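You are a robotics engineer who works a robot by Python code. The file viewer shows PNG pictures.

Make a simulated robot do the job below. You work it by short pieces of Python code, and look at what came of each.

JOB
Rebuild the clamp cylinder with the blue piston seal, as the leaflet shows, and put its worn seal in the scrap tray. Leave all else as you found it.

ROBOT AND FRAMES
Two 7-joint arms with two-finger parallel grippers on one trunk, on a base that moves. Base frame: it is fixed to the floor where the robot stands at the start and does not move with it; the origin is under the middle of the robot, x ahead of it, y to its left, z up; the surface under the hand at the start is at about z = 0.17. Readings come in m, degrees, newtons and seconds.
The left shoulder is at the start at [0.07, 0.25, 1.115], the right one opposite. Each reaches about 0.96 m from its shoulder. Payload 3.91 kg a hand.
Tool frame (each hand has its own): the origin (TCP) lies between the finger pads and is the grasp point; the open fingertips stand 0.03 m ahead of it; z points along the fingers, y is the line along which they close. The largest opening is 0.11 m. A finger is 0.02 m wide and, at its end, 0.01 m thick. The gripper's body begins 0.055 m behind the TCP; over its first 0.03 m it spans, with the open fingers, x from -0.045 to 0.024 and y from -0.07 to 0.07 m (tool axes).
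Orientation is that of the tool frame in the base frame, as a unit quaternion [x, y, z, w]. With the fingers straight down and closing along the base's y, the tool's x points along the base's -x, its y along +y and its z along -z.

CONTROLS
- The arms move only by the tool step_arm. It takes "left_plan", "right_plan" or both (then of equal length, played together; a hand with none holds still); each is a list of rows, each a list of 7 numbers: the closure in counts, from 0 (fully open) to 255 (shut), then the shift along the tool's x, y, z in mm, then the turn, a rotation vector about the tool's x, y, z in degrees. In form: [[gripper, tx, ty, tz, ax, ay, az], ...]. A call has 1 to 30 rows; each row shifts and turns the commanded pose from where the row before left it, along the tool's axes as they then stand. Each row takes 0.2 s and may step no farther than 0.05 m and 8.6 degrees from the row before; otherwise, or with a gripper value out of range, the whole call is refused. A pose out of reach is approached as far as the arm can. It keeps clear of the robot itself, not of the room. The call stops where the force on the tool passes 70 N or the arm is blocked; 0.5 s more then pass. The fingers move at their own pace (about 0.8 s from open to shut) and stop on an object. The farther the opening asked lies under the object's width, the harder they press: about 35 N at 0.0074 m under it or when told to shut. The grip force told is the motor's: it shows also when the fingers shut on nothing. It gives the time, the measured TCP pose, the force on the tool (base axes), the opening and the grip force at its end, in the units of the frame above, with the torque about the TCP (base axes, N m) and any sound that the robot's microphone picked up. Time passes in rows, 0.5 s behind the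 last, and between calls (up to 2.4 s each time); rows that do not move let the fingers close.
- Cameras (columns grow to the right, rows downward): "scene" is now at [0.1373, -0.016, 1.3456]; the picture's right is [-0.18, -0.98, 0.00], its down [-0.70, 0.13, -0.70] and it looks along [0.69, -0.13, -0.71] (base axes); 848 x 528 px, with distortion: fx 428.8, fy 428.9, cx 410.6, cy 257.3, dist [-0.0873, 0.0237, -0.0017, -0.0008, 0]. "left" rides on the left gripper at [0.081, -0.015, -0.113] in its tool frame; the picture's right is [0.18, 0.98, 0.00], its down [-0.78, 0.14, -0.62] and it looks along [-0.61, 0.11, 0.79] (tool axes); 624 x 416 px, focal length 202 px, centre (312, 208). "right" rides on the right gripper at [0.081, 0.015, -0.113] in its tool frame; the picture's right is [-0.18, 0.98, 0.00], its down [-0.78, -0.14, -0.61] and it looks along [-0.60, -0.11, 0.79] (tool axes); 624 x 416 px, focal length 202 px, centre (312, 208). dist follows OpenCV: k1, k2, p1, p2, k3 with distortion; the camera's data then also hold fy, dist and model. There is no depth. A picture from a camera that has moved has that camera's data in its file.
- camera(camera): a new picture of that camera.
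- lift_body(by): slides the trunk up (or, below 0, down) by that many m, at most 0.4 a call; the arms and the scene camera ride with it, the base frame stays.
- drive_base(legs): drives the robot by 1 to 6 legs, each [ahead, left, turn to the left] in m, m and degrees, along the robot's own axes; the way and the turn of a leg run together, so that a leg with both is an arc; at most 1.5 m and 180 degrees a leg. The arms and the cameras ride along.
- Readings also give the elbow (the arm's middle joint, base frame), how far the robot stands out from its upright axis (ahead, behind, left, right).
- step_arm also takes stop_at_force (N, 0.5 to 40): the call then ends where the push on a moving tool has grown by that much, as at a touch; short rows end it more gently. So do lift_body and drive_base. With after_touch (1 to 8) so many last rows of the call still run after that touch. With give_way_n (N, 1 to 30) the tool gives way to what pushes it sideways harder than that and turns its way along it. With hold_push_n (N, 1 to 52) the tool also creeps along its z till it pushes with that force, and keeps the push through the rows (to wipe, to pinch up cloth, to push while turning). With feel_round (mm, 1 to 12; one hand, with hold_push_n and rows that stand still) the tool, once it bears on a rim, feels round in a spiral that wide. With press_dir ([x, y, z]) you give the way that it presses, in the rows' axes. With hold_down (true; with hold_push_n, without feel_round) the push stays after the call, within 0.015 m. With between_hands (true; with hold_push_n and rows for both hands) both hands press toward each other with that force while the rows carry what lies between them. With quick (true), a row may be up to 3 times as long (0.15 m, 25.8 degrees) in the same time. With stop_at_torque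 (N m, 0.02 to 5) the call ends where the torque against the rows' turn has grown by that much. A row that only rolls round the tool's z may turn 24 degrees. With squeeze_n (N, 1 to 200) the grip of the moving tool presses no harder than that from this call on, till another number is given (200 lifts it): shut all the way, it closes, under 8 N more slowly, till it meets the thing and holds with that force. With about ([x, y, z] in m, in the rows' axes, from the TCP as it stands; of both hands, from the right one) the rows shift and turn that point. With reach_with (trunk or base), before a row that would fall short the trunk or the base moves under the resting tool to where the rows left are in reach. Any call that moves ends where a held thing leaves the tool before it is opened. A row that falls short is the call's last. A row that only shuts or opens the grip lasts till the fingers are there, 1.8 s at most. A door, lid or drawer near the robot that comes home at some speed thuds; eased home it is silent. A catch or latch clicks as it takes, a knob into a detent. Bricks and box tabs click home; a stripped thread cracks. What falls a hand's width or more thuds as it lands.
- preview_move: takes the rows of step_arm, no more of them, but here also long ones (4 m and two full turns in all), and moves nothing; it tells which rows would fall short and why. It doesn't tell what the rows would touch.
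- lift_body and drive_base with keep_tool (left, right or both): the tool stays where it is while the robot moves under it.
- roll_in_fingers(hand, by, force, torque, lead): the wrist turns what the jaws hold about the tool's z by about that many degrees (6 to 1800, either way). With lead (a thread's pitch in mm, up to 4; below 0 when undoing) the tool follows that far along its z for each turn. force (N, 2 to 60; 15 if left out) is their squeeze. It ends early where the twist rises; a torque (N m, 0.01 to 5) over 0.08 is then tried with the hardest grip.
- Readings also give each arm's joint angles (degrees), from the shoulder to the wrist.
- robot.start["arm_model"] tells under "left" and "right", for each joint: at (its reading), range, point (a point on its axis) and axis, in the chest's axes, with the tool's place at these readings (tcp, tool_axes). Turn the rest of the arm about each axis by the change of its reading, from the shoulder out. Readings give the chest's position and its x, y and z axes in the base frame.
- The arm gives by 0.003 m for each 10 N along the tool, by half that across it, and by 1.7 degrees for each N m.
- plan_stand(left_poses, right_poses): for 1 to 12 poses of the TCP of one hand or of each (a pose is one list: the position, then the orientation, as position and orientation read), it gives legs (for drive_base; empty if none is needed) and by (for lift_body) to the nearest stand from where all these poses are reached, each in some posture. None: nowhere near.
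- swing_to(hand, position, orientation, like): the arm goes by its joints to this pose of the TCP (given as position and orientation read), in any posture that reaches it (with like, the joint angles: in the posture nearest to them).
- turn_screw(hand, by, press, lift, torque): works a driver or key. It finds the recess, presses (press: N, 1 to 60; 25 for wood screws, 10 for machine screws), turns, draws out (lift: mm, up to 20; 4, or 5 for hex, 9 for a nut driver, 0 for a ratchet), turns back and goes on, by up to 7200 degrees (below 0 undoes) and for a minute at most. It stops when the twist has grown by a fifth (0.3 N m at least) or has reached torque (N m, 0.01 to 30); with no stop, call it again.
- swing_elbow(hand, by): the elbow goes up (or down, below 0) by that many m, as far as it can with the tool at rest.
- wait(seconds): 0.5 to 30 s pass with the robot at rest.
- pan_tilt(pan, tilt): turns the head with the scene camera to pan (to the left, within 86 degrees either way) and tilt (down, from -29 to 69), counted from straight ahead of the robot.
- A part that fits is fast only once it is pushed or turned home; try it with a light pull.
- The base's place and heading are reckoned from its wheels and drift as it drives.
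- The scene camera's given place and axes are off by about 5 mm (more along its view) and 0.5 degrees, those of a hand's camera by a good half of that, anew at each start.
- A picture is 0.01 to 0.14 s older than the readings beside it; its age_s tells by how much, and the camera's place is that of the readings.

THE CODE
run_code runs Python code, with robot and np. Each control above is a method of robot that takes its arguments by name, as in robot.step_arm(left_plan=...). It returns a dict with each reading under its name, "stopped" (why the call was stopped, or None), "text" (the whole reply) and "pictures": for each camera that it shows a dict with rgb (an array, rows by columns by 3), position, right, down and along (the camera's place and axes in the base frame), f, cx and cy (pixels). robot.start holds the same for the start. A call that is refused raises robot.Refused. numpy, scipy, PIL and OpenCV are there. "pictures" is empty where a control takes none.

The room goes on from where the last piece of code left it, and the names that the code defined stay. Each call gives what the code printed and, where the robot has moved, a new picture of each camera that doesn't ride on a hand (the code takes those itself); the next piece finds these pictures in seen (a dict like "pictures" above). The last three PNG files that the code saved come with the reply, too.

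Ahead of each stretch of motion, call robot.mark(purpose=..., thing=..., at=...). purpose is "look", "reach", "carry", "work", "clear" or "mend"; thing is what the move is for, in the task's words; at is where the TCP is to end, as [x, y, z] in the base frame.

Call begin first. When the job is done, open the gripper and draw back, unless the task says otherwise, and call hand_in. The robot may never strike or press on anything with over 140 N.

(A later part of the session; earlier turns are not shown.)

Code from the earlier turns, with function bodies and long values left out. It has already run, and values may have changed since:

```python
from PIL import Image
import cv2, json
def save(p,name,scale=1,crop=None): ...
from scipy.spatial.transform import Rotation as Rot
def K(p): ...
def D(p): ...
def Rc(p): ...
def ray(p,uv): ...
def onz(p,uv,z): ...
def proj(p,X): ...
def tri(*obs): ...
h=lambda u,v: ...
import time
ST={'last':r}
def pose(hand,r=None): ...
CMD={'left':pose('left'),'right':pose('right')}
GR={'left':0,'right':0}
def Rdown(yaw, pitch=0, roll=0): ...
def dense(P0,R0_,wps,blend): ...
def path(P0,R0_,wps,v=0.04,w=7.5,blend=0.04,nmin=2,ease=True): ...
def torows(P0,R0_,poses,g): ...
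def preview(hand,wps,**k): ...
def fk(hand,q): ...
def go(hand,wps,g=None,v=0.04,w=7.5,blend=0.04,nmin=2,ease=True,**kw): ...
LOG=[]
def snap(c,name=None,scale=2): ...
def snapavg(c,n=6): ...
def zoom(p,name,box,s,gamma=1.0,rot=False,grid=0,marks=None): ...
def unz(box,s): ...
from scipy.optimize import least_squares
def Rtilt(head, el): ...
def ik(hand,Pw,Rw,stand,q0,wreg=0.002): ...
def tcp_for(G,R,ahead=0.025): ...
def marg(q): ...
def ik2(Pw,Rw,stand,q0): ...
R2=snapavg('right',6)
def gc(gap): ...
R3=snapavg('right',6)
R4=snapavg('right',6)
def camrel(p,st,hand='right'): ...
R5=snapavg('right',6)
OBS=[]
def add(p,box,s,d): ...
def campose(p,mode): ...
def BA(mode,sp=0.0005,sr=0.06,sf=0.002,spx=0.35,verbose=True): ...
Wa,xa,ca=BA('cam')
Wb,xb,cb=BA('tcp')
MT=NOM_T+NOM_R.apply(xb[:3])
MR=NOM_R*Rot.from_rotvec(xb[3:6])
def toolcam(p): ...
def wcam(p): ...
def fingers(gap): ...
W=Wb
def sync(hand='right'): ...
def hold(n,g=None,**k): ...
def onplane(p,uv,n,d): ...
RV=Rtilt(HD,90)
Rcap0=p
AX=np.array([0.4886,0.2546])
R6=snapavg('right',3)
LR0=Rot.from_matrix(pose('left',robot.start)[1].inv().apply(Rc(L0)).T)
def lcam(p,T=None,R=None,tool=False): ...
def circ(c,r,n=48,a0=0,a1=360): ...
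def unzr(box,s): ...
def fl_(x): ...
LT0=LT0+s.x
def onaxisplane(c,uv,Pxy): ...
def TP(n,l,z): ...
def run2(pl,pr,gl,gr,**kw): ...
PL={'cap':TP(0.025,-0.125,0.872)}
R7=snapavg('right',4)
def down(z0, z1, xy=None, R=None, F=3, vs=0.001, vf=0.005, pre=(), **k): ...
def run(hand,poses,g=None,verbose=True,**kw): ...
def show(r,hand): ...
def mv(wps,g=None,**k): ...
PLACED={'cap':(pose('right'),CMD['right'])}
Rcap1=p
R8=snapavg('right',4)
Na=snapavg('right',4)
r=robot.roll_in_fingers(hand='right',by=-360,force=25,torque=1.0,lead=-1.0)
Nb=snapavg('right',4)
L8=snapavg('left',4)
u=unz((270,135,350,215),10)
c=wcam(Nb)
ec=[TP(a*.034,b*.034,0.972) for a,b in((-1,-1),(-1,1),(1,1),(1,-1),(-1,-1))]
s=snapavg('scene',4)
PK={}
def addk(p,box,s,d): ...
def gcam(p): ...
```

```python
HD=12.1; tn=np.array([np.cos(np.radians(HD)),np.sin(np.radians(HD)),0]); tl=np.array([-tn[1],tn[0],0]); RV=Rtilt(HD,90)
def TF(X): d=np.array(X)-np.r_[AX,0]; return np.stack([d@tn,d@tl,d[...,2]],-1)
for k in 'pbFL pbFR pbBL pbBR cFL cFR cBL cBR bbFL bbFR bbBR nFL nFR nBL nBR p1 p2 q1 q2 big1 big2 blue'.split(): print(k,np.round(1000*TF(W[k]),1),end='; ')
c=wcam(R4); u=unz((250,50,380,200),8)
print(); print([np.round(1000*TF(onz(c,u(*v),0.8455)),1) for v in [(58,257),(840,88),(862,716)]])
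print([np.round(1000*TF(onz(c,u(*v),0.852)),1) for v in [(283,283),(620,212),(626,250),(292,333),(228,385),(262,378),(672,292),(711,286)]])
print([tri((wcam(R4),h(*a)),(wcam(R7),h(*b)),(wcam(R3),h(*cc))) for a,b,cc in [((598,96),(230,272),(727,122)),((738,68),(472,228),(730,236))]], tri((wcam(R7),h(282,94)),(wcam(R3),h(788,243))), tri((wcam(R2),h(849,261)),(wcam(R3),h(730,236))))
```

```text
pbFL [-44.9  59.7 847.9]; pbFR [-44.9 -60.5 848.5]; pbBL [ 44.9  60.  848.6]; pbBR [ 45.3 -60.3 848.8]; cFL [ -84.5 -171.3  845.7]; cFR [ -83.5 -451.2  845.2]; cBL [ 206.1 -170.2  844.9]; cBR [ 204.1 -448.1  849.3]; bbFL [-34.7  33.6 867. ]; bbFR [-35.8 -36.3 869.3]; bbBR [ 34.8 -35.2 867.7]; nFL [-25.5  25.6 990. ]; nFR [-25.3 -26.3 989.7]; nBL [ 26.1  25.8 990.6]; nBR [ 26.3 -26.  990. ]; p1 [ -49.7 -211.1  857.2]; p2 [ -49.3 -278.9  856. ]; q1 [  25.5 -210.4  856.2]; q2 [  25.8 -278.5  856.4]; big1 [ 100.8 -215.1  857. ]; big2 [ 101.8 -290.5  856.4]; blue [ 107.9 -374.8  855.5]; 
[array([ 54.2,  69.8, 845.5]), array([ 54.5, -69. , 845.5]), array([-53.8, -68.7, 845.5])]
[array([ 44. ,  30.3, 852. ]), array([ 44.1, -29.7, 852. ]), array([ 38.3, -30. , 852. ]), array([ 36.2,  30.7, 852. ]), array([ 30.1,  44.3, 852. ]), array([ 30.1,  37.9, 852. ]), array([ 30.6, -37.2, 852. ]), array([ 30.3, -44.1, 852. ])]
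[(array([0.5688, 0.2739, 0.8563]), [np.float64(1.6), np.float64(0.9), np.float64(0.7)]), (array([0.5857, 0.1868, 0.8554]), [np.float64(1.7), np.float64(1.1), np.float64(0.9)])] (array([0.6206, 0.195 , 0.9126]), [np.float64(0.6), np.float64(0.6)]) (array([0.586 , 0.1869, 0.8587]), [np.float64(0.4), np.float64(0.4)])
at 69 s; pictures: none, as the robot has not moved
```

```python
from scipy.ndimage import map_coordinates, gaussian_filter1d
GP=dict(pn=0.,pl=0.,pa=.054,pb=.069,pz=.8452,tz=.8402,ri=.036,ro=.044,rl=.030,rz=.853,bn0=-.084,bn1=.205,bl0=-.451,bl1=-.171,bz=.8452,yaw=0.)
def GW(X,g):
    X=np.array(X,float); a=np.radians(HD)+g['yaw']; c_,s_=np.cos(a),np.sin(a)
    return np.stack([AX[0]+c_*X[...,0]-s_*X[...,1],AX[1]+s_*X[...,0]+c_*X[...,1],X[...,2]],-1)
def boxes(g):
    n,l=g['pn'],g['pl']; i,o,L,z0,z1=g['ri'],g['ro'],g['rl'],g['pz'],g['rz']
    return [((n-g['pa'],l-g['pb'],g['tz']),(n+g['pa'],l+g['pb'],g['pz']),'rb'),((n+i,l-L,z0),(n+o,l+L,z1),'y'),((n-o,l-L,z0),(n-i,l+L,z1),'y'),((n-L,l+i,z0),(n+L,l+o,z1),'y'),((n-L,l-o,z0),(n+L,l-i,z1),'y'),((g['bn0'],g['bl0'],g['tz']),(g['bn1'],g['bl1'],g['bz']),'lum')]
def segpts(g,key,ts):
    b,ax,s1,s2=key; lo,hi,_=boxes(g)[b]; o=[k for k in range(3) if k!=ax]
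    X=np.zeros((len(ts),3)); X[:,ax]=lo[ax]+(hi[ax]-lo[ax])*ts; X[:,o[0]]=(lo,hi)[s1][o[0]]; X[:,o[1]]=(lo,hi)[s2][o[1]]; return X
def hitbox(o,X,lo,hi):
    d=X-o
    with np.errstate(divide='ignore',invalid='ignore'): t1=(np.array(lo)-o)/d;t2=(np.array(hi)-o)/d
    a=np.minimum(t1,t2).max(1);b=np.maximum(t1,t2).min(1); return (a<b)&(a<0.999)&(b>0)
OCC={'top':0.995}
def setpose(p,t,R): M=R.as_matrix().T; q=dict(p); q.update(position=np.array(t),right=M[0],down=M[1],along=M[2]); return q
def getpose(c): return np.array(c['position']),Rot.from_matrix(Rc(c).T)
def pj(c,X):
    Y=(X-c['position'])@Rc(c).T; return np.stack([c['f']*Y[...,0]/Y[...,2]+c['cx'],c['f']*Y[...,1]/Y[...,2]+c['cy']],-1),Y[...,2]
def edges(c,g,rng=3.5):
    im=c.get('f32',c['rgb'].astype(np.float32)); ch={'rb':im[...,0]-im[...,2],'y':im[...,0]-im[...,2],'lum':im.mean(2)}
    oc=TF(c['position']); out=[]; hand=c['cam']; gap=c['state'][hand+'_finger_gap']
    t,R=getpose(c); Rt=R*(MR if hand=='right' else LR0).inv(); T0=MT if hand=='right' else LT0; Pt=t-Rt.apply(T0); bx=boxes(g)
    for b,(lo,hi,kind) in enumerate(bx):
        cen=GW((np.array(lo)+hi)/2,g)
        for ax in (0,1):
            o=[k for k in range(3) if k!=ax]
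            for s1 in (0,1):
                for s2 in (0,1):
                    vis=lambda k,s:(oc[k]>hi[k]) if s else (oc[k]<lo[k])
                    if kind=='lum':
                        if s2!=1: continue
                    elif vis(o[0],s1)==vis(o[1],s2): continue
                    key=(b,ax,s1,s2); n=max(3,int((hi[ax]-lo[ax])/0.004)); ts=(np.arange(n)+1)/(n+1)
                    Xt=segpts(g,key,ts); X=GW(Xt,g); uv,z=pj(c,X); uv2,_=pj(c,GW(segpts(g,key,ts+1e-3),g))
                    tg=uv2-uv; tg/=np.linalg.norm(tg,axis=1)[:,None]; nr=np.c_[-tg[:,1],tg[:,0]]
                    Xi=Xt.copy(); Xi[:,o[0]]=(lo[o[0]]+hi[o[0]])/2 if kind!='lum' else Xi[:,o[0]]+(-.01 if s1 else .01)
                    if kind!='lum': Xi[:,2]=(lo[2]+hi[2])/2; Xi=Xt+(Xi-Xt)*0.2
                    nr*=np.sign(((pj(c,GW(Xi,g))[0]-uv)*nr).sum(1))[:,None]
                    ok=(z>0.03)&(uv[:,0]>6)&(uv[:,0]<617)&(uv[:,1]>6)&(uv[:,1]<409)
                    ok&=~hitbox(oc,Xt,(-.036,-.036,.846),(.036,.036,.870))&~hitbox(oc,Xt,(-.04,-.04,.868),(.04,.04,OCC['top']))&~hitbox(oc,Xt,(-.012,-.012,.87),(.012,.012,1.03))&~hitbox(oc,Xt,(-.05,-.012,.85),(-.03,.012,.87))
                    if b==0:
                        for l2,h2,_ in bx[1:5]: ok&=~hitbox(oc,Xt,np.array(l2)-.002,np.array(h2)+.002)
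                    Xl=Rt.inv().apply(X-Pt); ok&=~hitbox(T0,Xl,(-.05,-.075,-.2),(.027,.075,-.05))&~hitbox(T0,Xl,(-.014,-gap/2-.018,-.06),(.014,gap/2+.018,.034))
                    if not ok.any(): continue
                    d=np.arange(-rng-1,rng+1.01,0.25); pr=0
                    for k in (-1,0,1):
                        S=uv[ok,None]+nr[ok,None]*d[None,:,None]+k*tg[ok,None]; pr=pr+map_coordinates(ch[kind],[S[...,1],S[...,0]],order=1,mode='nearest')/3
                    gr=gaussian_filter1d(pr,2.5,axis=1,order=1)*4; j=gr[:,4:-4].argmax(1)+4; ii=np.arange(len(j)); gm=gr[ii,j]
                    den=gr[ii,j-1]-2*gm+gr[ii,j+1]; off=d[j]+0.25*0.5*(gr[ii,j-1]-gr[ii,j+1])/np.where(den<0,den,-1e9)
                    good=(gm>{'rb':4,'y':10,'lum':10}[kind])&(j>4)&(j<len(d)-5)
                    if good.any(): out.append((key,ts[ok][good],(uv[ok]+nr[ok]*off[:,None])[good],nr[ok][good]))
    return out
def eres(c,g,E):
    return np.concatenate([((pj(c,GW(segpts(g,k,ts),g))[0]-uv)*nr).sum(1) for k,ts,uv,nr in E]) if E else np.zeros(0)
def perturb(c,x): t,R=getpose(c); return setpose(c,t+x[:3],Rot.from_rotvec(x[3:])*R)
def rob(e,s=0.5): return np.sign(e)*np.sqrt(np.log1p((e/s)**2))*s
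SIG=np.r_[[.0012]*3,[np.radians(.12)]*3]
def localize(p,g=None,verbose=True,sig=None,pts=None):
    g=g or GP; c0=wcam(p) if p['cam']=='right' else lcam(p); x=np.zeros(6); sig=SIG if sig is None else sig
    for it,rng in enumerate((3.5,2.5,1.5)):
        E=edges(perturb(c0,x),g,rng)
        def f(x):
            c=perturb(c0,x); e=[rob(eres(c,g,E),1.0 if it==0 else 0.5)/0.7,x/sig]
            if pts: e+=[(pj(c,np.array(X))[0]-uv)/0.3 for X,uv in pts]
            return np.concatenate(e)
        s=least_squares(f,x,x_scale=1e-3); x=s.x
    c=perturb(c0,x); e=eres(c,g,E); cov=np.linalg.inv(s.jac.T@s.jac)
    t,R=getpose(c); Rt=R*(MR if p['cam']=='right' else LR0).inv(); c['tcp']=t-Rt.apply(MT if p['cam']=='right' else LT0); c['Rt']=Rt; c['E']=E
    if verbose: print('loc',p['id'],'n',len(e),'mad px %.2f'%(np.median(np.abs(e)) if len(e) else -1),'tcp',c['tcp'],'true-reading mm',np.round(1000*(c['tcp']-pose(p['cam'],p['state'])[0]),1),'deg',np.round(np.degrees(x[3:]),2),'sd',np.round(1000*np.sqrt(np.diag(cov))[:3],1))
    return c
VS=[R2,R3,R4,R5,Rcap0,R6,R7,Rcap1,R8,Na,Nb]
CS=[localize(p) for p in VS]
def showE(c,name,box=(0,0,624,260),s=2.5):
    o=zoom(c,name,box,s,0.8)
    for k,ts,uv,nr in c['E']:
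        e=((pj(c,GW(segpts(GP,k,ts),GP))[0]-uv)*nr).sum(1)
        for q,ee in zip(uv,e): cv2.circle(o,tuple(int(v) for v in (q+.5-box[:2])*s),2,(0,255,0) if abs(ee)<0.6 else (255,0,0),-1)
    Image.fromarray(o).save(name)
showE(CS[2],'a.png');showE(CS[6],'b.png');showE(CS[-1],'c.png')
```

```text
loc 6 n 267 mad px 0.16 tcp [ 0.4708 -0.0662  1.2414] true-reading mm [ 0.3 -0.1  0.9] deg [ 0.02 -0.03 -0.01] sd [0.8 0.8 0.5]
loc 7 n 105 mad px 0.14 tcp [0.4832 0.2085 1.151 ] true-reading mm [-0.8 -0.2  0.3] deg [-0.05  0.01 -0.1 ] sd [0.8 0.7 0.7]
loc 8 n 210 mad px 0.22 tcp [0.4848 0.2556 1.07  ] true-reading mm [-0.6 -1.  -0.9] deg [ 0.   -0.04 -0.02] sd [0.6 0.4 0.5]
loc 11 n 210 mad px 0.23 tcp [0.4849 0.2556 1.07  ] true-reading mm [-0.6 -1.2 -0.9] deg [-0.01 -0.04 -0.02] sd [0.6 0.4 0.5]
loc 13 n 199 mad px 0.24 tcp [0.4874 0.2538 1.038 ] true-reading mm [-1.9 -1.1  0.5] deg [-0.1   0.    0.05] sd [0.6 0.6 0.5]
loc 17 n 203 mad px 0.21 tcp [0.4871 0.2533 1.0606] true-reading mm [-2.1 -0.4  0.6] deg [-0.02  0.04  0.08] sd [0.6 0.5 0.5]
loc 27 n 101 mad px 0.13 tcp [0.5406 0.1378 0.8843] true-reading mm [-0.5  0.2  0.4] deg [-0.03 -0.   -0.08] sd [0.4 0.3 0.3]
loc 29 n 68 mad px 0.13 tcp [0.5682 0.1258 0.8708] true-reading mm [ 0.5 -1.   0.9] deg [-0.03 -0.01 -0.05] sd [0.4 0.3 0.4]
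loc 30 n 215 mad px 0.33 tcp [0.4681 0.2235 1.0309] true-reading mm [-1.2  0.6  0.8] deg [-0.11 -0.02  0.05] sd [0.6 0.6 0.5]
loc 32 n 209 mad px 0.33 tcp [0.4669 0.2243 1.0123] true-reading mm [-2.5 -0.4  0.9] deg [-0.15  0.04  0.11] sd [0.5 0.5 0.5]
loc 33 n 249 mad px 0.08 tcp [0.4685 0.2239 1.014 ] true-reading mm [-1.2  0.6  0.1] deg [-0.01 -0.04 -0.09] sd [0.4 0.3 0.4]
at 69 s; pictures: a.png, b.png, c.png
```

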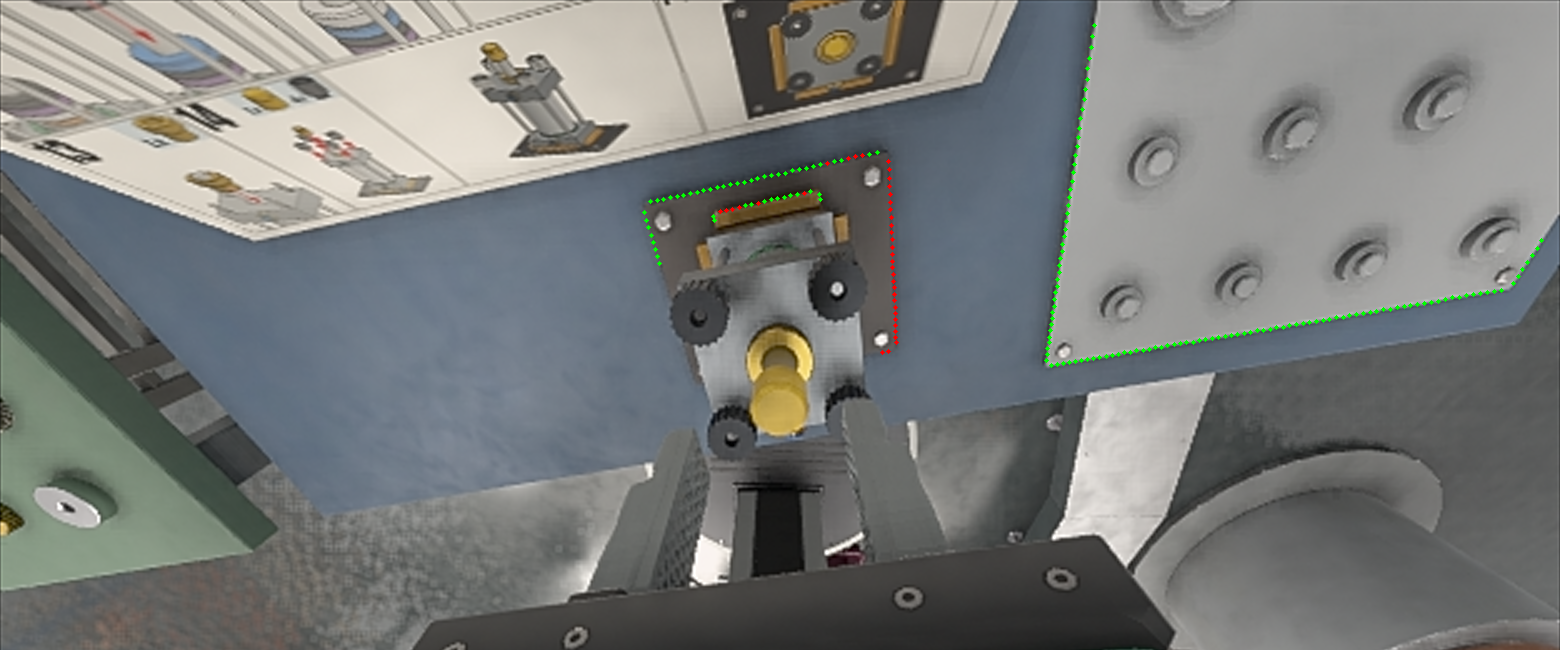

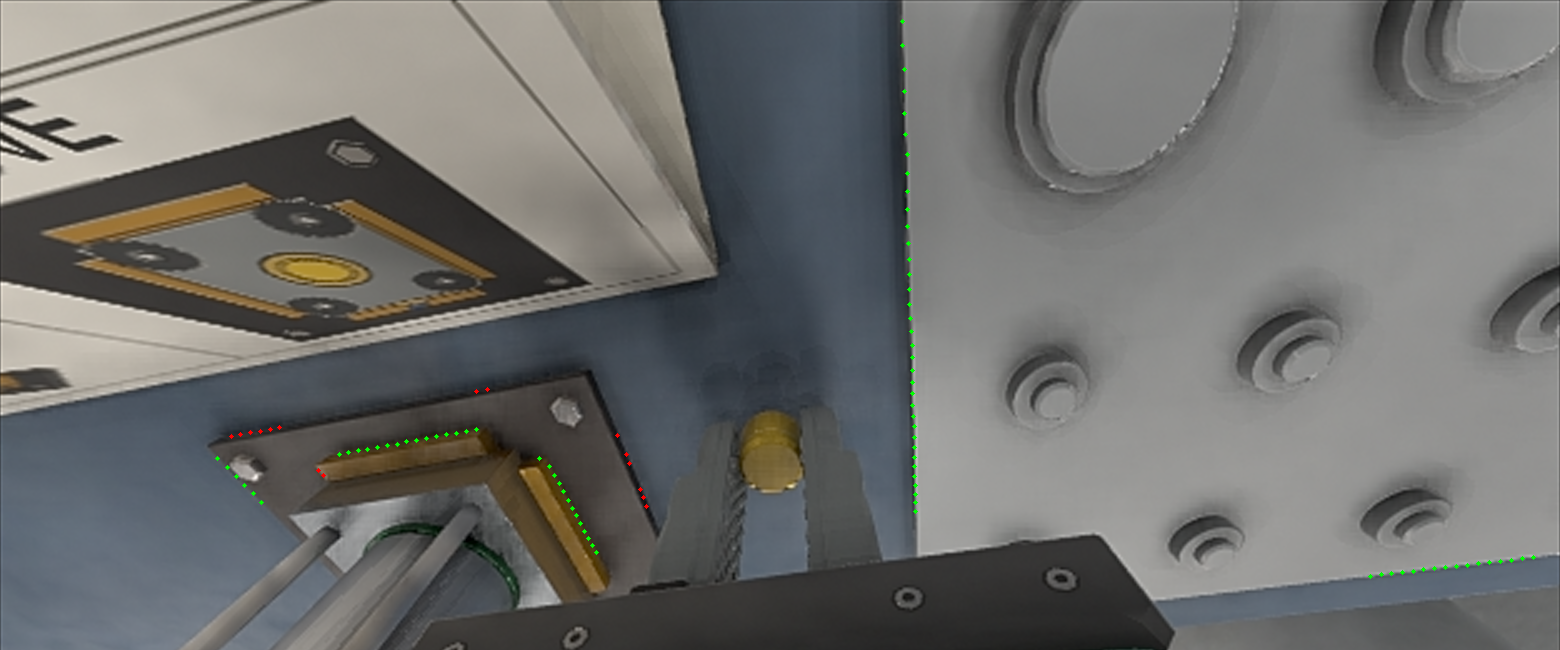

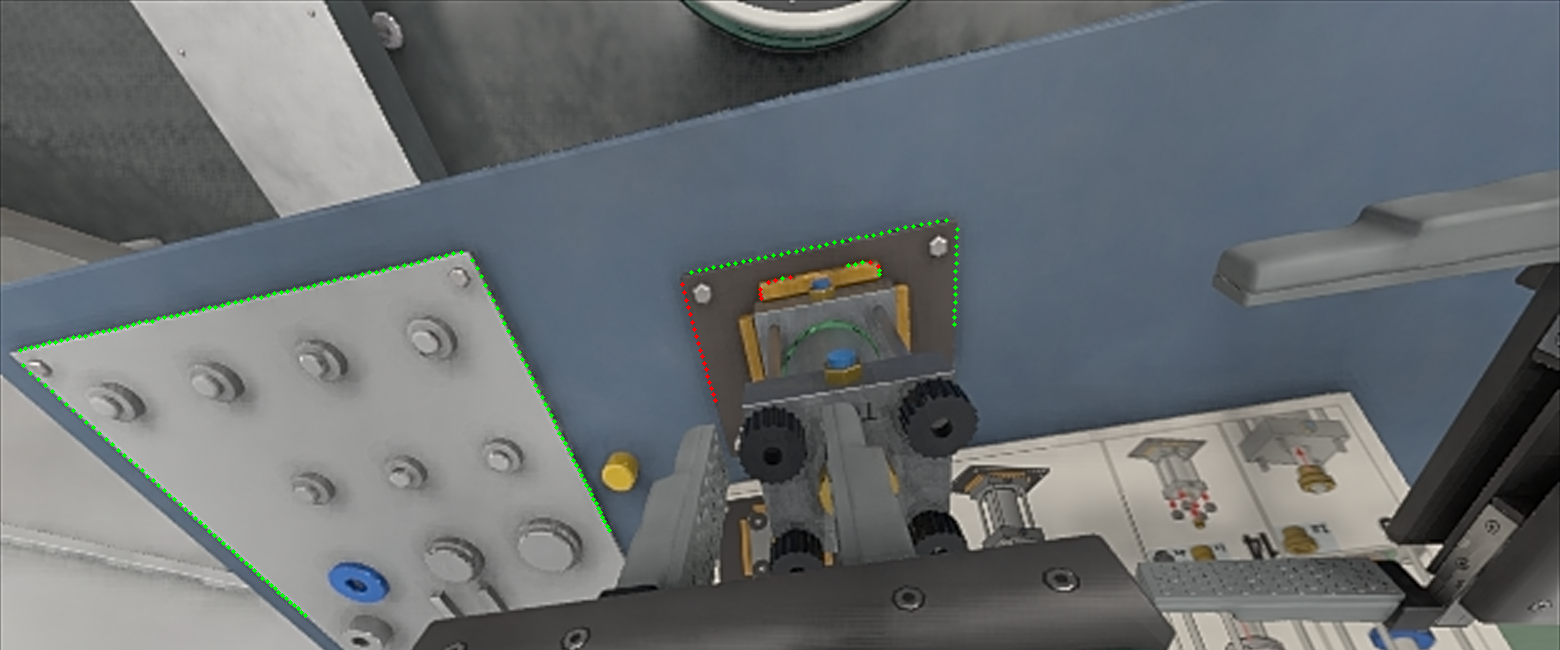

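```python
def joint(VS,CS,iters=2):
    global GP,W
    keys=list(GP); nv=len(VS); ids=[p['id'] for p in VS]
    ob=[(ids.index(p['id']),k,uv) for p,k,uv in OBS if p['id'] in ids]
    ob+=[(ids.index(i),k,uv) for i,d in PK.items() if i in ids and i!=8 for k,uv in d.items()]
    names=sorted(set(k for _,k,_ in ob if k in W)); ob=[(i,names.index(k),uv) for i,k,uv in ob if k in names]
    c0=[wcam(p) for p in VS]; W0=np.array([Wb[k] for k in names])
    x=np.r_[[GP[k] for k in keys],np.concatenate([np.r_[c['position']-a['position'],(getpose(c)[1]*getpose(a)[1].inv()).as_rotvec()] for c,a in zip(CS,c0)]),np.array([W[k] for k in names]).ravel()]
    g0=x[:len(keys)].copy(); ng=len(keys)
    for it in range(iters):
        g=dict(zip(keys,x[:ng])); Es=[edges(perturb(c0[i],x[ng+6*i:ng+6*i+6]),g,2.5 if it==0 else 1.5) for i in range(nv)]
        def f(x):
            g=dict(zip(keys,x[:ng])); X=x[ng+6*nv:].reshape(-1,3); e=[(x[:ng]-g0)/0.003,(X-W0).ravel()/0.002]; cs=[]
            for i in range(nv):
                d=x[ng+6*i:ng+6*i+6]; c=perturb(c0[i],d); cs.append(c); e+=[rob(eres(c,g,Es[i]),0.7)/0.7,d/SIG]
            e+=[(pj(cs[i],X[j])[0]-uv)/0.3 for i,j,uv in ob]
            return np.concatenate(e)
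        s=least_squares(f,x,x_scale=1e-3,max_nfev=8); x=s.x; print('cost',s.cost)
    GP=dict(zip(keys,x[:ng])); W=dict(W); W.update(zip(names,x[ng+6*nv:].reshape(-1,3))); print({k:round(1000*v,1) for k,v in GP.items()})
t0=time.time(); joint(VS,CS); print(time.time()-t0)
CS=[localize(p) for p in VS]
for k in 'nFL nFR nBL nBR gl cap p1 p2 q1 q2 big1 big2 blue'.split(): print(k,np.round(1000*TF(W[k]),1),end='; ')
u=unz((270,135,350,215),10); print('\nnut FR before/after',onaxisplane(CS[-2],u(408,450),W['nFR']),onaxisplane(CS[-1],u(392,475),W['nFR']))
```

```text
cost 69.33311681370766
cost 66.74665191905305
{'pn': np.float64(0.7), 'pl': np.float64(-0.3), 'pa': np.float64(54.8), 'pb': np.float64(69.7), 'pz': np.float64(845.7), 'tz': np.float64(840.4), 'ri': np.float64(37.4), 'ro': np.float64(43.9), 'rl': np.float64(29.9), 'rz': np.float64(852.7), 'bn0': np.float64(-84.5), 'bn1': np.float64(206.2), 'bl0': np.float64(-451.0), 'bl1': np.float64(-170.6), 'bz': np.float64(844.4), 'yaw': np.float64(2.9)}
42.09159517288208
loc 6 n 272 mad px 0.07 tcp [ 0.4711 -0.0663  1.2411] true-reading mm [ 0.6 -0.2  0.6] deg [ 0.04 -0.05  0.02] sd [0.8 0.8 0.5]
loc 7 n 104 mad px 0.07 tcp [0.4843 0.2088 1.1504] true-reading mm [ 0.3  0.1 -0.3] deg [ 0.   -0.02  0.01] sd [0.7 0.7 0.6]
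loc 8 n 211 mad px 0.08 tcp [0.4859 0.2561 1.07  ] true-reading mm [ 0.5 -0.5 -0.9] deg [ 0.04 -0.02 -0.07] sd [0.6 0.4 0.5]
loc 11 n 211 mad px 0.08 tcp [0.4859 0.2561 1.07  ] true-reading mm [ 0.4 -0.7 -0.9] deg [ 0.03 -0.02 -0.08] sd [0.6 0.4 0.5]
loc 13 n 211 mad px 0.07 tcp [0.4884 0.2543 1.038 ] true-reading mm [-0.9 -0.6  0.5] deg [-0.03  0.04 -0.01] sd [0.5 0.5 0.4]
loc 17 n 204 mad px 0.09 tcp [0.488  0.2539 1.0606] true-reading mm [-1.2  0.2  0.6] deg [0.01 0.06 0.04] sd [0.6 0.5 0.5]
loc 27 n 113 mad px 0.13 tcp [0.5409 0.1383 0.8839] true-reading mm [-0.2  0.7 -0. ] deg [ 0.05  0.02 -0.03] sd [0.4 0.3 0.3]
loc 29 n 86 mad px 0.12 tcp [0.5684 0.1265 0.8706] true-reading mm [ 0.7 -0.3  0.7] deg [ 0.08 -0.01  0.  ] sd [0.4 0.3 0.4]
loc 30 n 216 mad px 0.08 tcp [0.4691 0.2235 1.0304] true-reading mm [-0.2  0.6  0.3] deg [-0.02  0.01 -0.05] sd [0.5 0.5 0.4]
loc 32 n 209 mad px 0.07 tcp [0.4678 0.2243 1.012 ] true-reading mm [-1.6 -0.4  0.6] deg [-0.03  0.07 -0.01] sd [0.5 0.5 0.3]
loc 33 n 257 mad px 0.06 tcp [0.4686 0.2243 1.0136] true-reading mm [-1.1  1.  -0.3] deg [ 0.   -0.01 -0.03] sd [0.4 0.3 0.4]
nFL [-25.1  25.5 990.4]; nFR [-25.2 -26.3 989.6]; nBL [ 26.4  25.6 989.8]; nBR [ 26.7 -26.3 989.2]; gl [  0.7  -0.2 980.2]; cap [   0.1   -0.3 1023.5]; p1 [ -49.4 -211.5  856.6]; p2 [ -48.9 -279.   855.9]; q1 [  25.8 -210.2  857. ]; q2 [  26.1 -278.5  856.3]; big1 [ 101.3 -215.2  857.2]; big2 [ 100.8 -290.6  855.9]; blue [ 107.4 -375.4  855.3]; 
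nut FR before/after [0.4695 0.2234 0.9898] [0.4695 0.2242 0.9911]
at 69 s; pictures: none, as the robot has not moved
```

```python
def Rv(hd): return Rtilt(hd,90)
def headof(R): yt=R.apply([0,1,0]); return np.degrees(np.arctan2(yt[0],-yt[1]))
def raw(rows,**kw):
    r=robot.step_arm(right_plan=[[float(v) for v in x] for x in rows],**kw); ST['last']=r
    P_,R_=CMD['right']
    if not r['stopped']:
        for x in rows: P_=P_+R_.apply(np.array(x[1:4])/1000); R_=R_*Rot.from_rotvec(x[4:7],degrees=True)
        CMD['right']=(P_,R_); GR['right']=rows[-1][0]
    return r
GO,GS=gc(0.027),gc(0.0135); STK=[16,24,24,24,22]
def line(r): return 'z %.4f hd %.0f F %s Tz %s gap %s %s %s'%(r['right_position'][2],headof(pose('right',r)[1])%360,r['right_ft_force'],r['right_ft_torque'][2],r['right_finger_gap'],r['stopped'] or '',[l for l in r['text'].split('\n') if 'heard' in l])
def undo_stroke(back=True,pull=2.0,prev=0.0,pitch=1.0):
    rows=[]
    if back: rows+=[[GO,0,0,0,0,0,0]]+([[GO,0,0,prev-pitch*110/360,0,0,0]] if prev else [])+[[GO,0,0,0,0,0,a] for a in STK]
    rows+=[[GS,0,0,0,0,0,0]]+[[GS,0,0,0,0,0,-a] for a in STK]
    if pull: rows+=[[GS,0,0,-pull,0,0,0]]
    return raw(rows,squeeze_n=200)
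CMD['right']=(np.array([0.4694-0.0012,0.2236+0.0006,1.0134]),Rv(192.0))
NF=W['nFR'][:2]
ps=path(*CMD['right'],[(np.r_[NF,1.028],Rv(180)),(np.r_[NF,1.028],Rv(110))],blend=0.004,w=8.4,ease=False)
rows=torows(*CMD['right'],ps,GO)+[[GO,0,0,0,0,0,a] for a in (20,24,24,24)]+[[GO,0,0,7.5,0,0,8]]*2
r=raw(rows); print(line(r),CMD['right'][0],headof(CMD['right'][1]))
tot=360
for i in range(3):
    r=undo_stroke(back=i>0,prev=2.0); tot+=110; print(tot,line(r))
    if r['stopped'] or r['right_ft_force'][2]>-1.5: break
Nc=snapavg('right',3); c=localize(Nc); zoom(Nc,'a.png',(270,135,350,215),10,0.6)
```

```text
z 1.0117 hd 2 F [0.1, -0.5, 0.2] Tz 0.0 gap 0.0271  [] [0.4695 0.2236 1.013 ] 1.9999999999999964
470 z 1.0119 hd 112 F [0.3, 2.7, -1.2] Tz 0.04 gap 0.0195  []
loc 36 n 62 mad px 0.09 tcp [0.4695 0.2239 1.0123] true-reading mm [0.8 1.4 0.4] deg [ 0.06 -0.04 -0.02] sd [0.6 0.5 0.7]
at 74 s; pictures: scene, a.png
```

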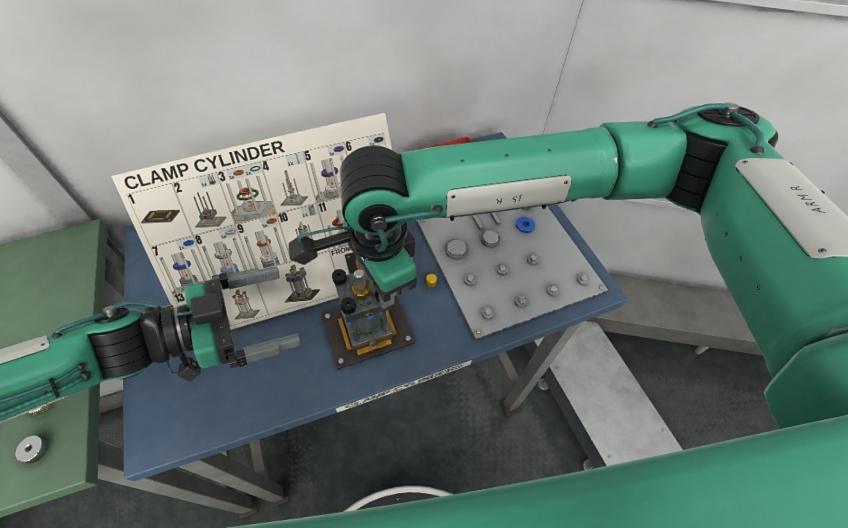

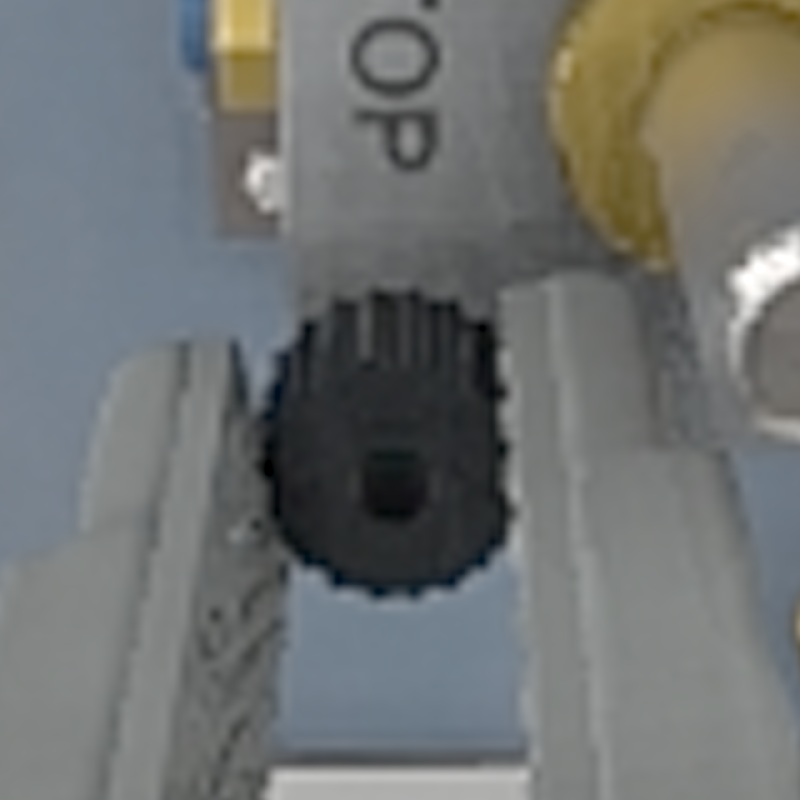

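```python
def undo(n,prev=0.0,pull=3.5,pitch=1.0,first_back=True):
    rows=[]
    for i in range(n):
        if i or first_back:
            rows+=[[GO,0,0,0,0,0,0]]
            if i==0 and prev: rows+=[[GO,0,0,prev-n*pitch*110/360,0,0,6]]+[[GO,0,0,0,0,0,a] for a in (18,24,24,24,14)]
            else: rows+=[[GO,0,0,0,0,0,a] for a in STK]
        rows+=[[GS,0,0,0,0,0,0]]+[[GS,0,0,0,0,0,-a] for a in STK]
    if pull: rows+=[[GS,0,0,-pull,0,0,0]]
    return raw(rows,squeeze_n=200)
prev=2.0
for i in range(4):
    r=undo(2,prev=prev); prev=3.5; tot+=220; dz=1000*(CMD['right'][0][2]-r['right_position'][2]); print(tot,line(r),'lag %.1f'%dz)
    if r['stopped'] or (dz<2.6 and r['right_ft_force'][2]>-2): break
Nc=snapavg('right',3); c=localize(Nc); zoom(Nc,'a.png',(270,135,350,215),10,0.6)
L8=snapavg('left',4); zoom(L8,'c.png',(250,110,350,210),8,0.7,rot=True)
```

```text
690 z 1.0135 hd 112 F [0.5, 2.6, -8.8] Tz 0.0 gap 0.0199  [] lag 3.6
910 z 1.0152 hd 112 F [0.0, 0.5, -6.7] Tz -0.06 gap 0.0196  [] lag 2.5
1130 z 1.0152 hd 112 F [0.3, 1.5, -7.8] Tz 0.0 gap 0.0199  [] lag 3.1
1350 z 1.0156 hd 112 F [0.9, 0.8, -7.7] Tz -0.04 gap 0.0199  [] lag 3.3
loc 37 n 62 mad px 0.06 tcp [0.4701 0.2228 1.0156] true-reading mm [ 0.1  1.7 -0. ] deg [ 0.08 -0.   -0.05] sd [0.6 0.5 0.7]
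at 105 s; pictures: scene, a.png, c.png
```

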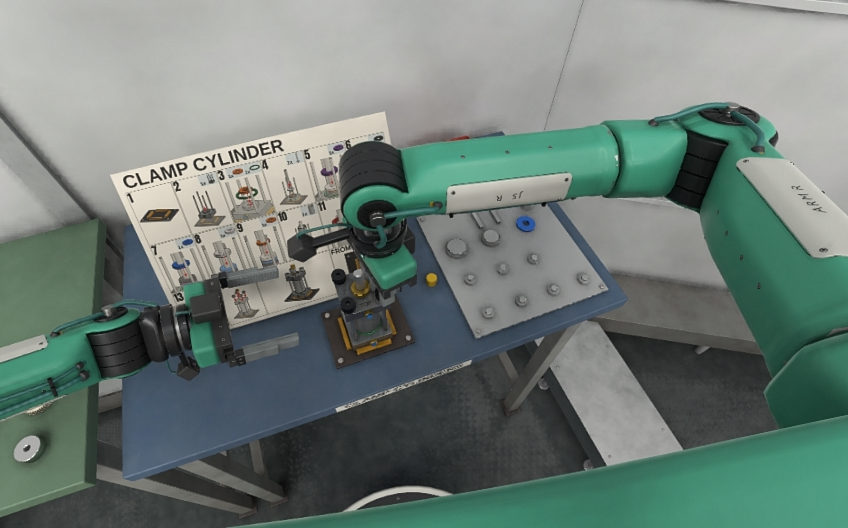

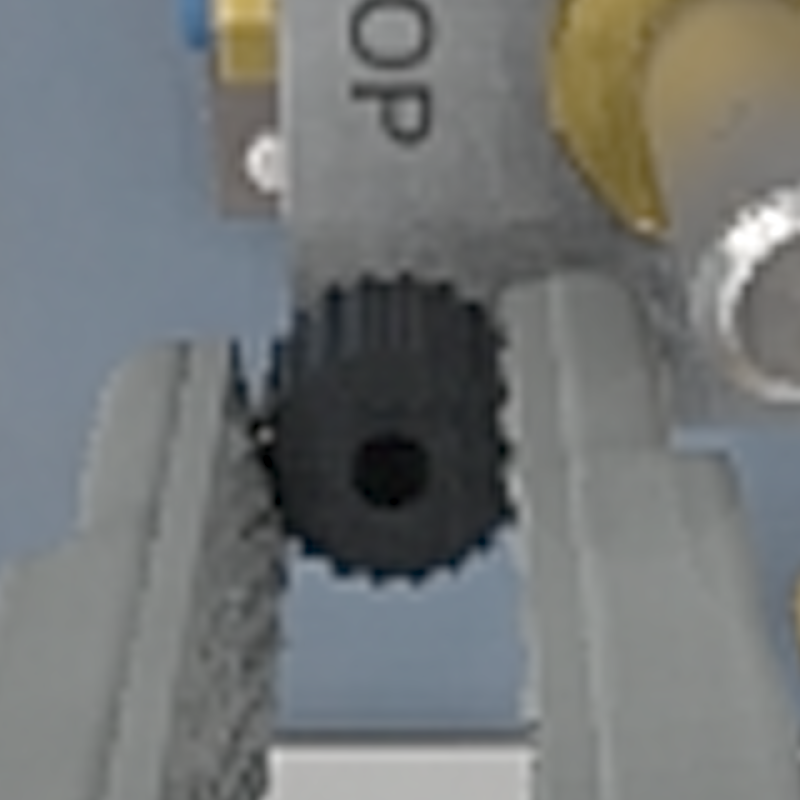

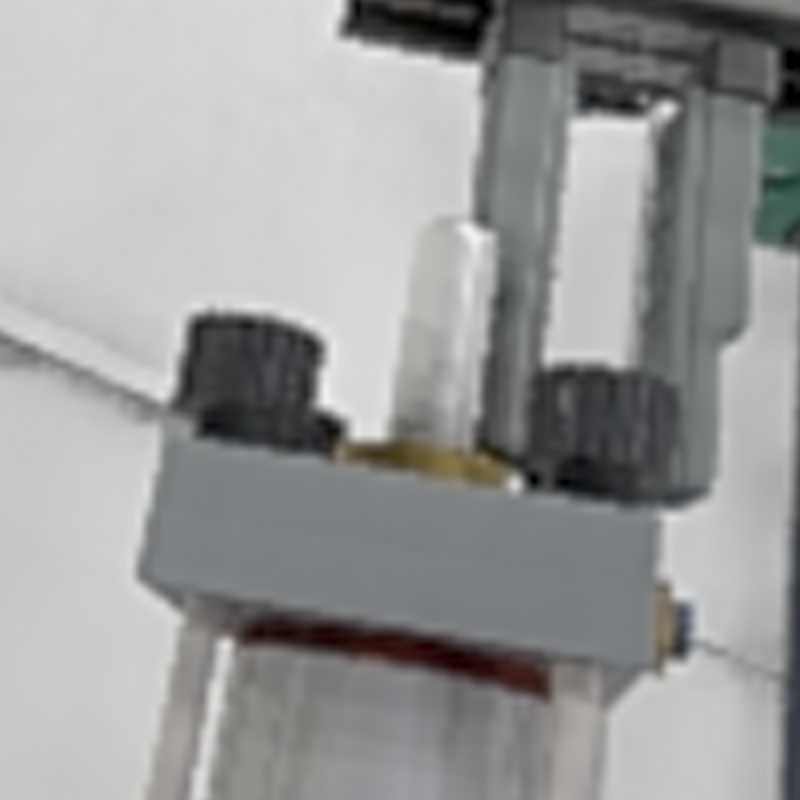

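```python
u=unz((270,135,350,215),10)
for i,uv in ((36,(395,486)),(37,(391,469))):
    c=localize(LOG[i],verbose=False); print(onaxisplane(c,u(*uv),W['nFR']))
for i in range(3):
    r=undo(2,prev=prev); tot+=220; dz=1000*(CMD['right'][0][2]-r['right_position'][2]); print(tot,line(r),'lag %.1f'%dz)
    if r['stopped'] or r['right_ft_force'][2]>-3: break
Nc=snapavg('right',3); c=localize(Nc); zoom(Nc,'a.png',(270,135,350,215),10,0.6)
```

```text
[0.4696 0.2236 0.9921]
[0.4696 0.2236 0.9949]
1570 z 1.0181 hd 112 F [-1.3, -0.4, 0.5] Tz 0.0 gap 0.0196  [] lag 1.5
loc 39 n 63 mad px 0.07 tcp [0.4694 0.2233 1.0186] true-reading mm [0.4 0.7 0.5] deg [ 0.03 -0.02 -0.02] sd [0.6 0.5 0.7]
at 112 s; pictures: scene, a.png
```

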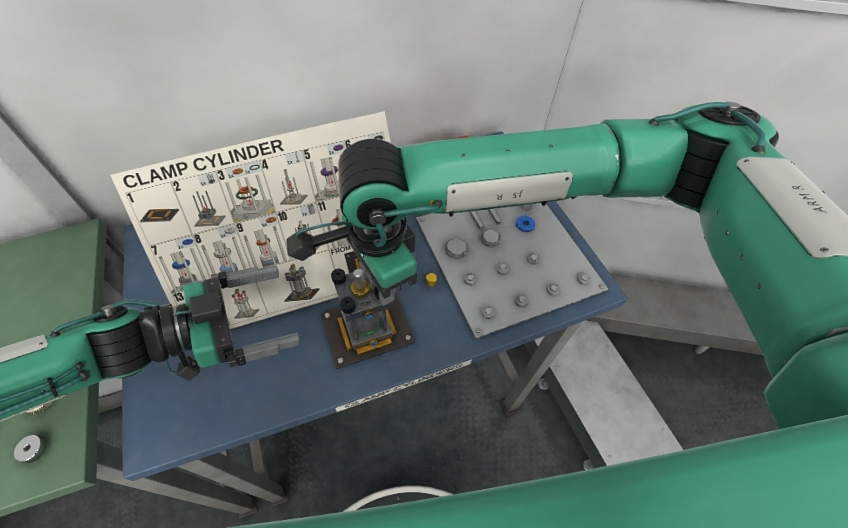

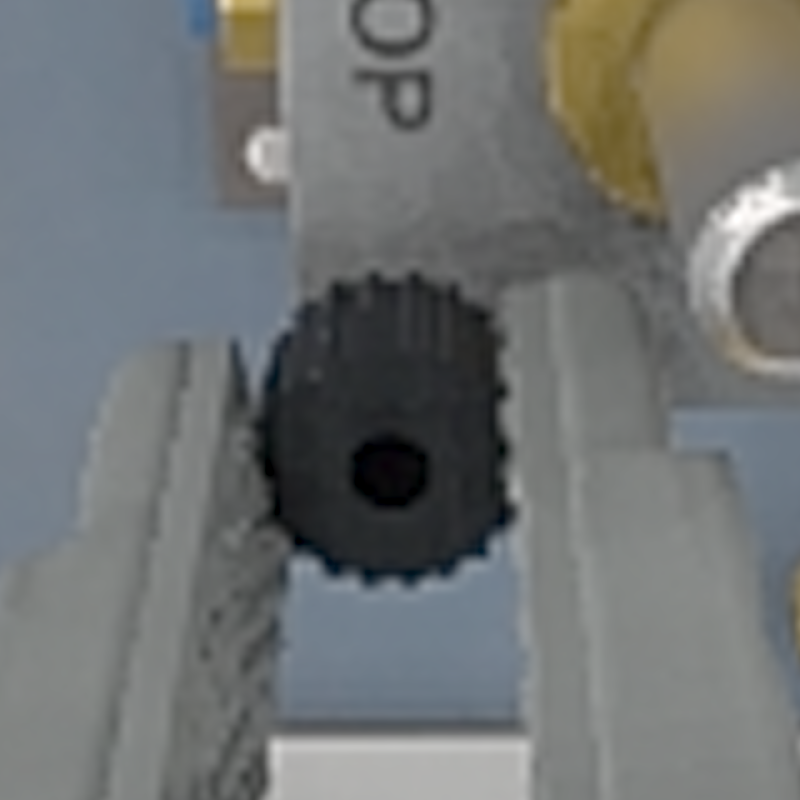

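```python
def bias(c,k=0.6):
    d=c['tcp']-CMD['right'][0]; CMD['right']=(CMD['right'][0]+k*d,CMD['right'][1]); return d
print(bias(c))
def cat(*segs):
    # segs: (waypoints, options) joined into one list of poses
    P_,R_=CMD['right']; out=[]
    for wps,k in segs:
        ps=path(P_,R_,wps,**k); out+=ps; P_,R_=ps[-1]
    return out
def carry_to_bench(name,n,l,ztouch,rise=0.015,zs=1.05):
    P0,R0_=CMD['right']; T=TP(n,l,ztouch); PL[name]=T
    robot.mark(purpose="carry",thing=name,at=T.tolist())
    mid=TP(n*0.5,l+0.01,zs)
    ps=cat(([(P0+[0,0,rise],R0_)],dict(v=0.005,ease=False)),([(np.r_[P0[:2],zs+0.005],R0_),(mid,RV if abs((headof(R0_)-HD+180)%360-180)<50 else Rv(HD+0.25*((headof(R0_)-HD+90)%360-90))),(T+[0,0,0.08],RV),(T+[0,0,0.008],RV)],dict(w=8.4,blend=[0.012,0.04,0.03])))
    r=run('right',ps)
    return r
r=carry_to_bench('thumb nut FR',0.022,-0.14,0.8794,zs=1.065)
p=snapavg('right',3); c=localize(p); bias(c); zoom(p,'a.png',(240,110,390,230),6,0.6)
```

```text
[-0.0001 -0.0003 -0.0009]
t 116.6 stopped False | pos [0.54   0.1223 0.8881] head 12.0 el 89.8 | F [-0.4, -0.1, 0.1] T [0.04, 0.0, 0.03] gap 0.0196 grip 27.7 | J [  62   32  -90   98 -116   79   56] chest z 1.3223
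   meas-cmd mm [ 0.5 -0.   0.7] deg [ 0.14 -0.22 -0.05]
loc 40 n 127 mad px 0.11 tcp [0.5405 0.1234 0.8879] true-reading mm [ 0.5  1.1 -0.2] deg [ 0.11 -0.03 -0.02] sd [0.4 0.3 0.3]
at 117 s; pictures: scene, a.png
```

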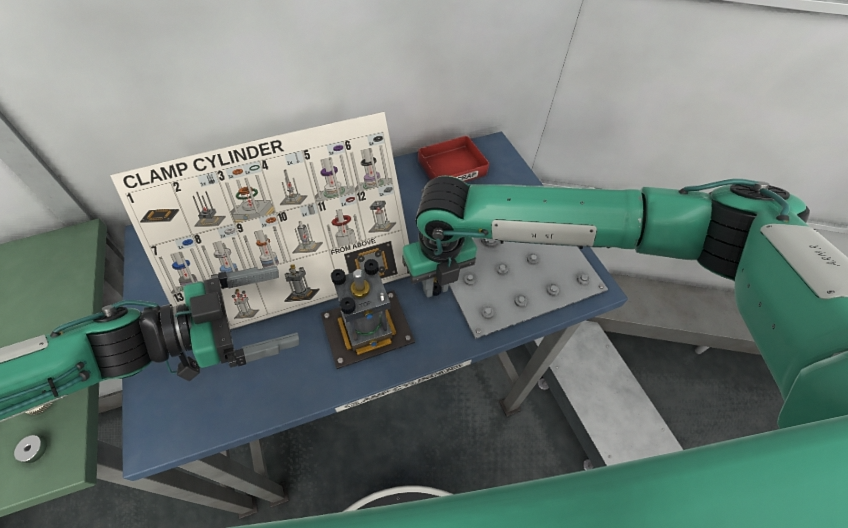

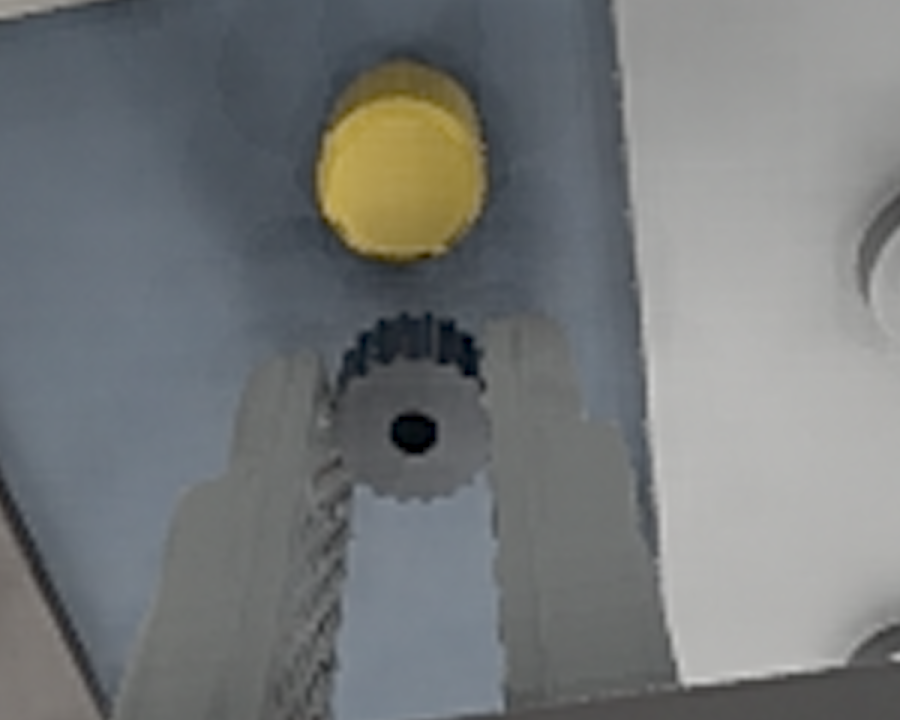

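```python
r=down(0.8825,0.874,F=2.5)
def release(name,gap):
    robot.mark(purpose="clear",thing=name,at=(CMD['right'][0]+[0,0,0.1]).tolist())
    z=pose('right')[0][2]; r=hold(1,g=gc(gap),verbose=False); p=snapavg('right',3); c=localize(p); PLACED[name]=dict(z=z,cmd=CMD['right'],c=c); return c
c=release('thumb nut FR',0.029); zoom(c,'b.png',(270,135,350,215),6,0.6)
def to_nut(k,hd,z=1.012):
    T=np.r_[W['n'+k][:2],z]; robot.mark(purpose="reach",thing="thumb nut "+k,at=T.tolist())
    P0=CMD['right'][0]; Rn=Rv(hd); zs=1.066 if k[1]=='L' else 1.058
    Rm=Rv(HD+0.85*(hd-HD))
    wps=[(np.r_[P0[:2],0.985],RV),(TP(TF(P0)[0]*0.7,-0.11,zs+0.005),Rv(HD+0.2*(hd-HD))),(np.r_[T[:2],zs+0.004],Rm),(np.r_[T[:2],1.026],Rn)]
    r=mv(wps,g=gc(0.03),w=8.4,blend=[0.05,0.03,0.012])
    p=snapavg('right',3); c=localize(p); print('bias',bias(c)); return c
c=to_nut('BL',2)
zoom(c,'a.png',(240,110,400,230),6,0.6,marks=[proj(c,circ(W[k],0.0105)) for k in('nFL','nBR','nBL')]+[proj(c,circ(np.r_[W['nFR'][:2],0.986],0.003))])
L8=snapavg('left',4); zoom(L8,'c.png',(250,110,350,210),8,0.7,rot=True)
```

```text
t 118.8 stopped True | pos [0.5388 0.122  0.8796] head 12.2 el 89.8 | F [-0.2, 0.1, 0.5] T [0.03, -0.01, 0.03] gap 0.0196 grip 27.5 | J [  61   32  -90   98 -117   78   56] chest z 1.3222
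   >> stopped in row 8 (right hand): the force on the tool changed by as much as was asked; the commanded pose now lies on the row's line, as far along as the tool got
   meas-cmd mm [-1.3 -1.   0. ] deg [ 0.14 -0.22  0.07]
loc 41 n 122 mad px 0.14 tcp [0.5403 0.1219 0.8804] true-reading mm [ 1.7 -0.1  0.5] deg [ 0.13 -0.06 -0.04] sd [0.4 0.3 0.3]
t 122.4 stopped False | pos [0.5064 0.281  1.0239] head 2.1 el 89.8 | F [-0.5, 0.0, 0.2] T [-0.02, 0.01, 0.02] gap 0.0296 grip 0.0 | J [  71   14  -85  100 -108   94   83] chest z 1.321
   meas-cmd mm [-2.6 -4.1 -2.1] deg [ 0.23 -0.23  0.06]
loc 42 n 184 mad px 0.08 tcp [0.5066 0.2809 1.0242] true-reading mm [ 0.2 -0.1  0.3] deg [-0.03  0.02 -0.01] sd [0.5 0.5 0.4]
bias [-0.0025 -0.0042 -0.0018]
at 122 s; pictures: scene, b.png, a.png, c.png
```

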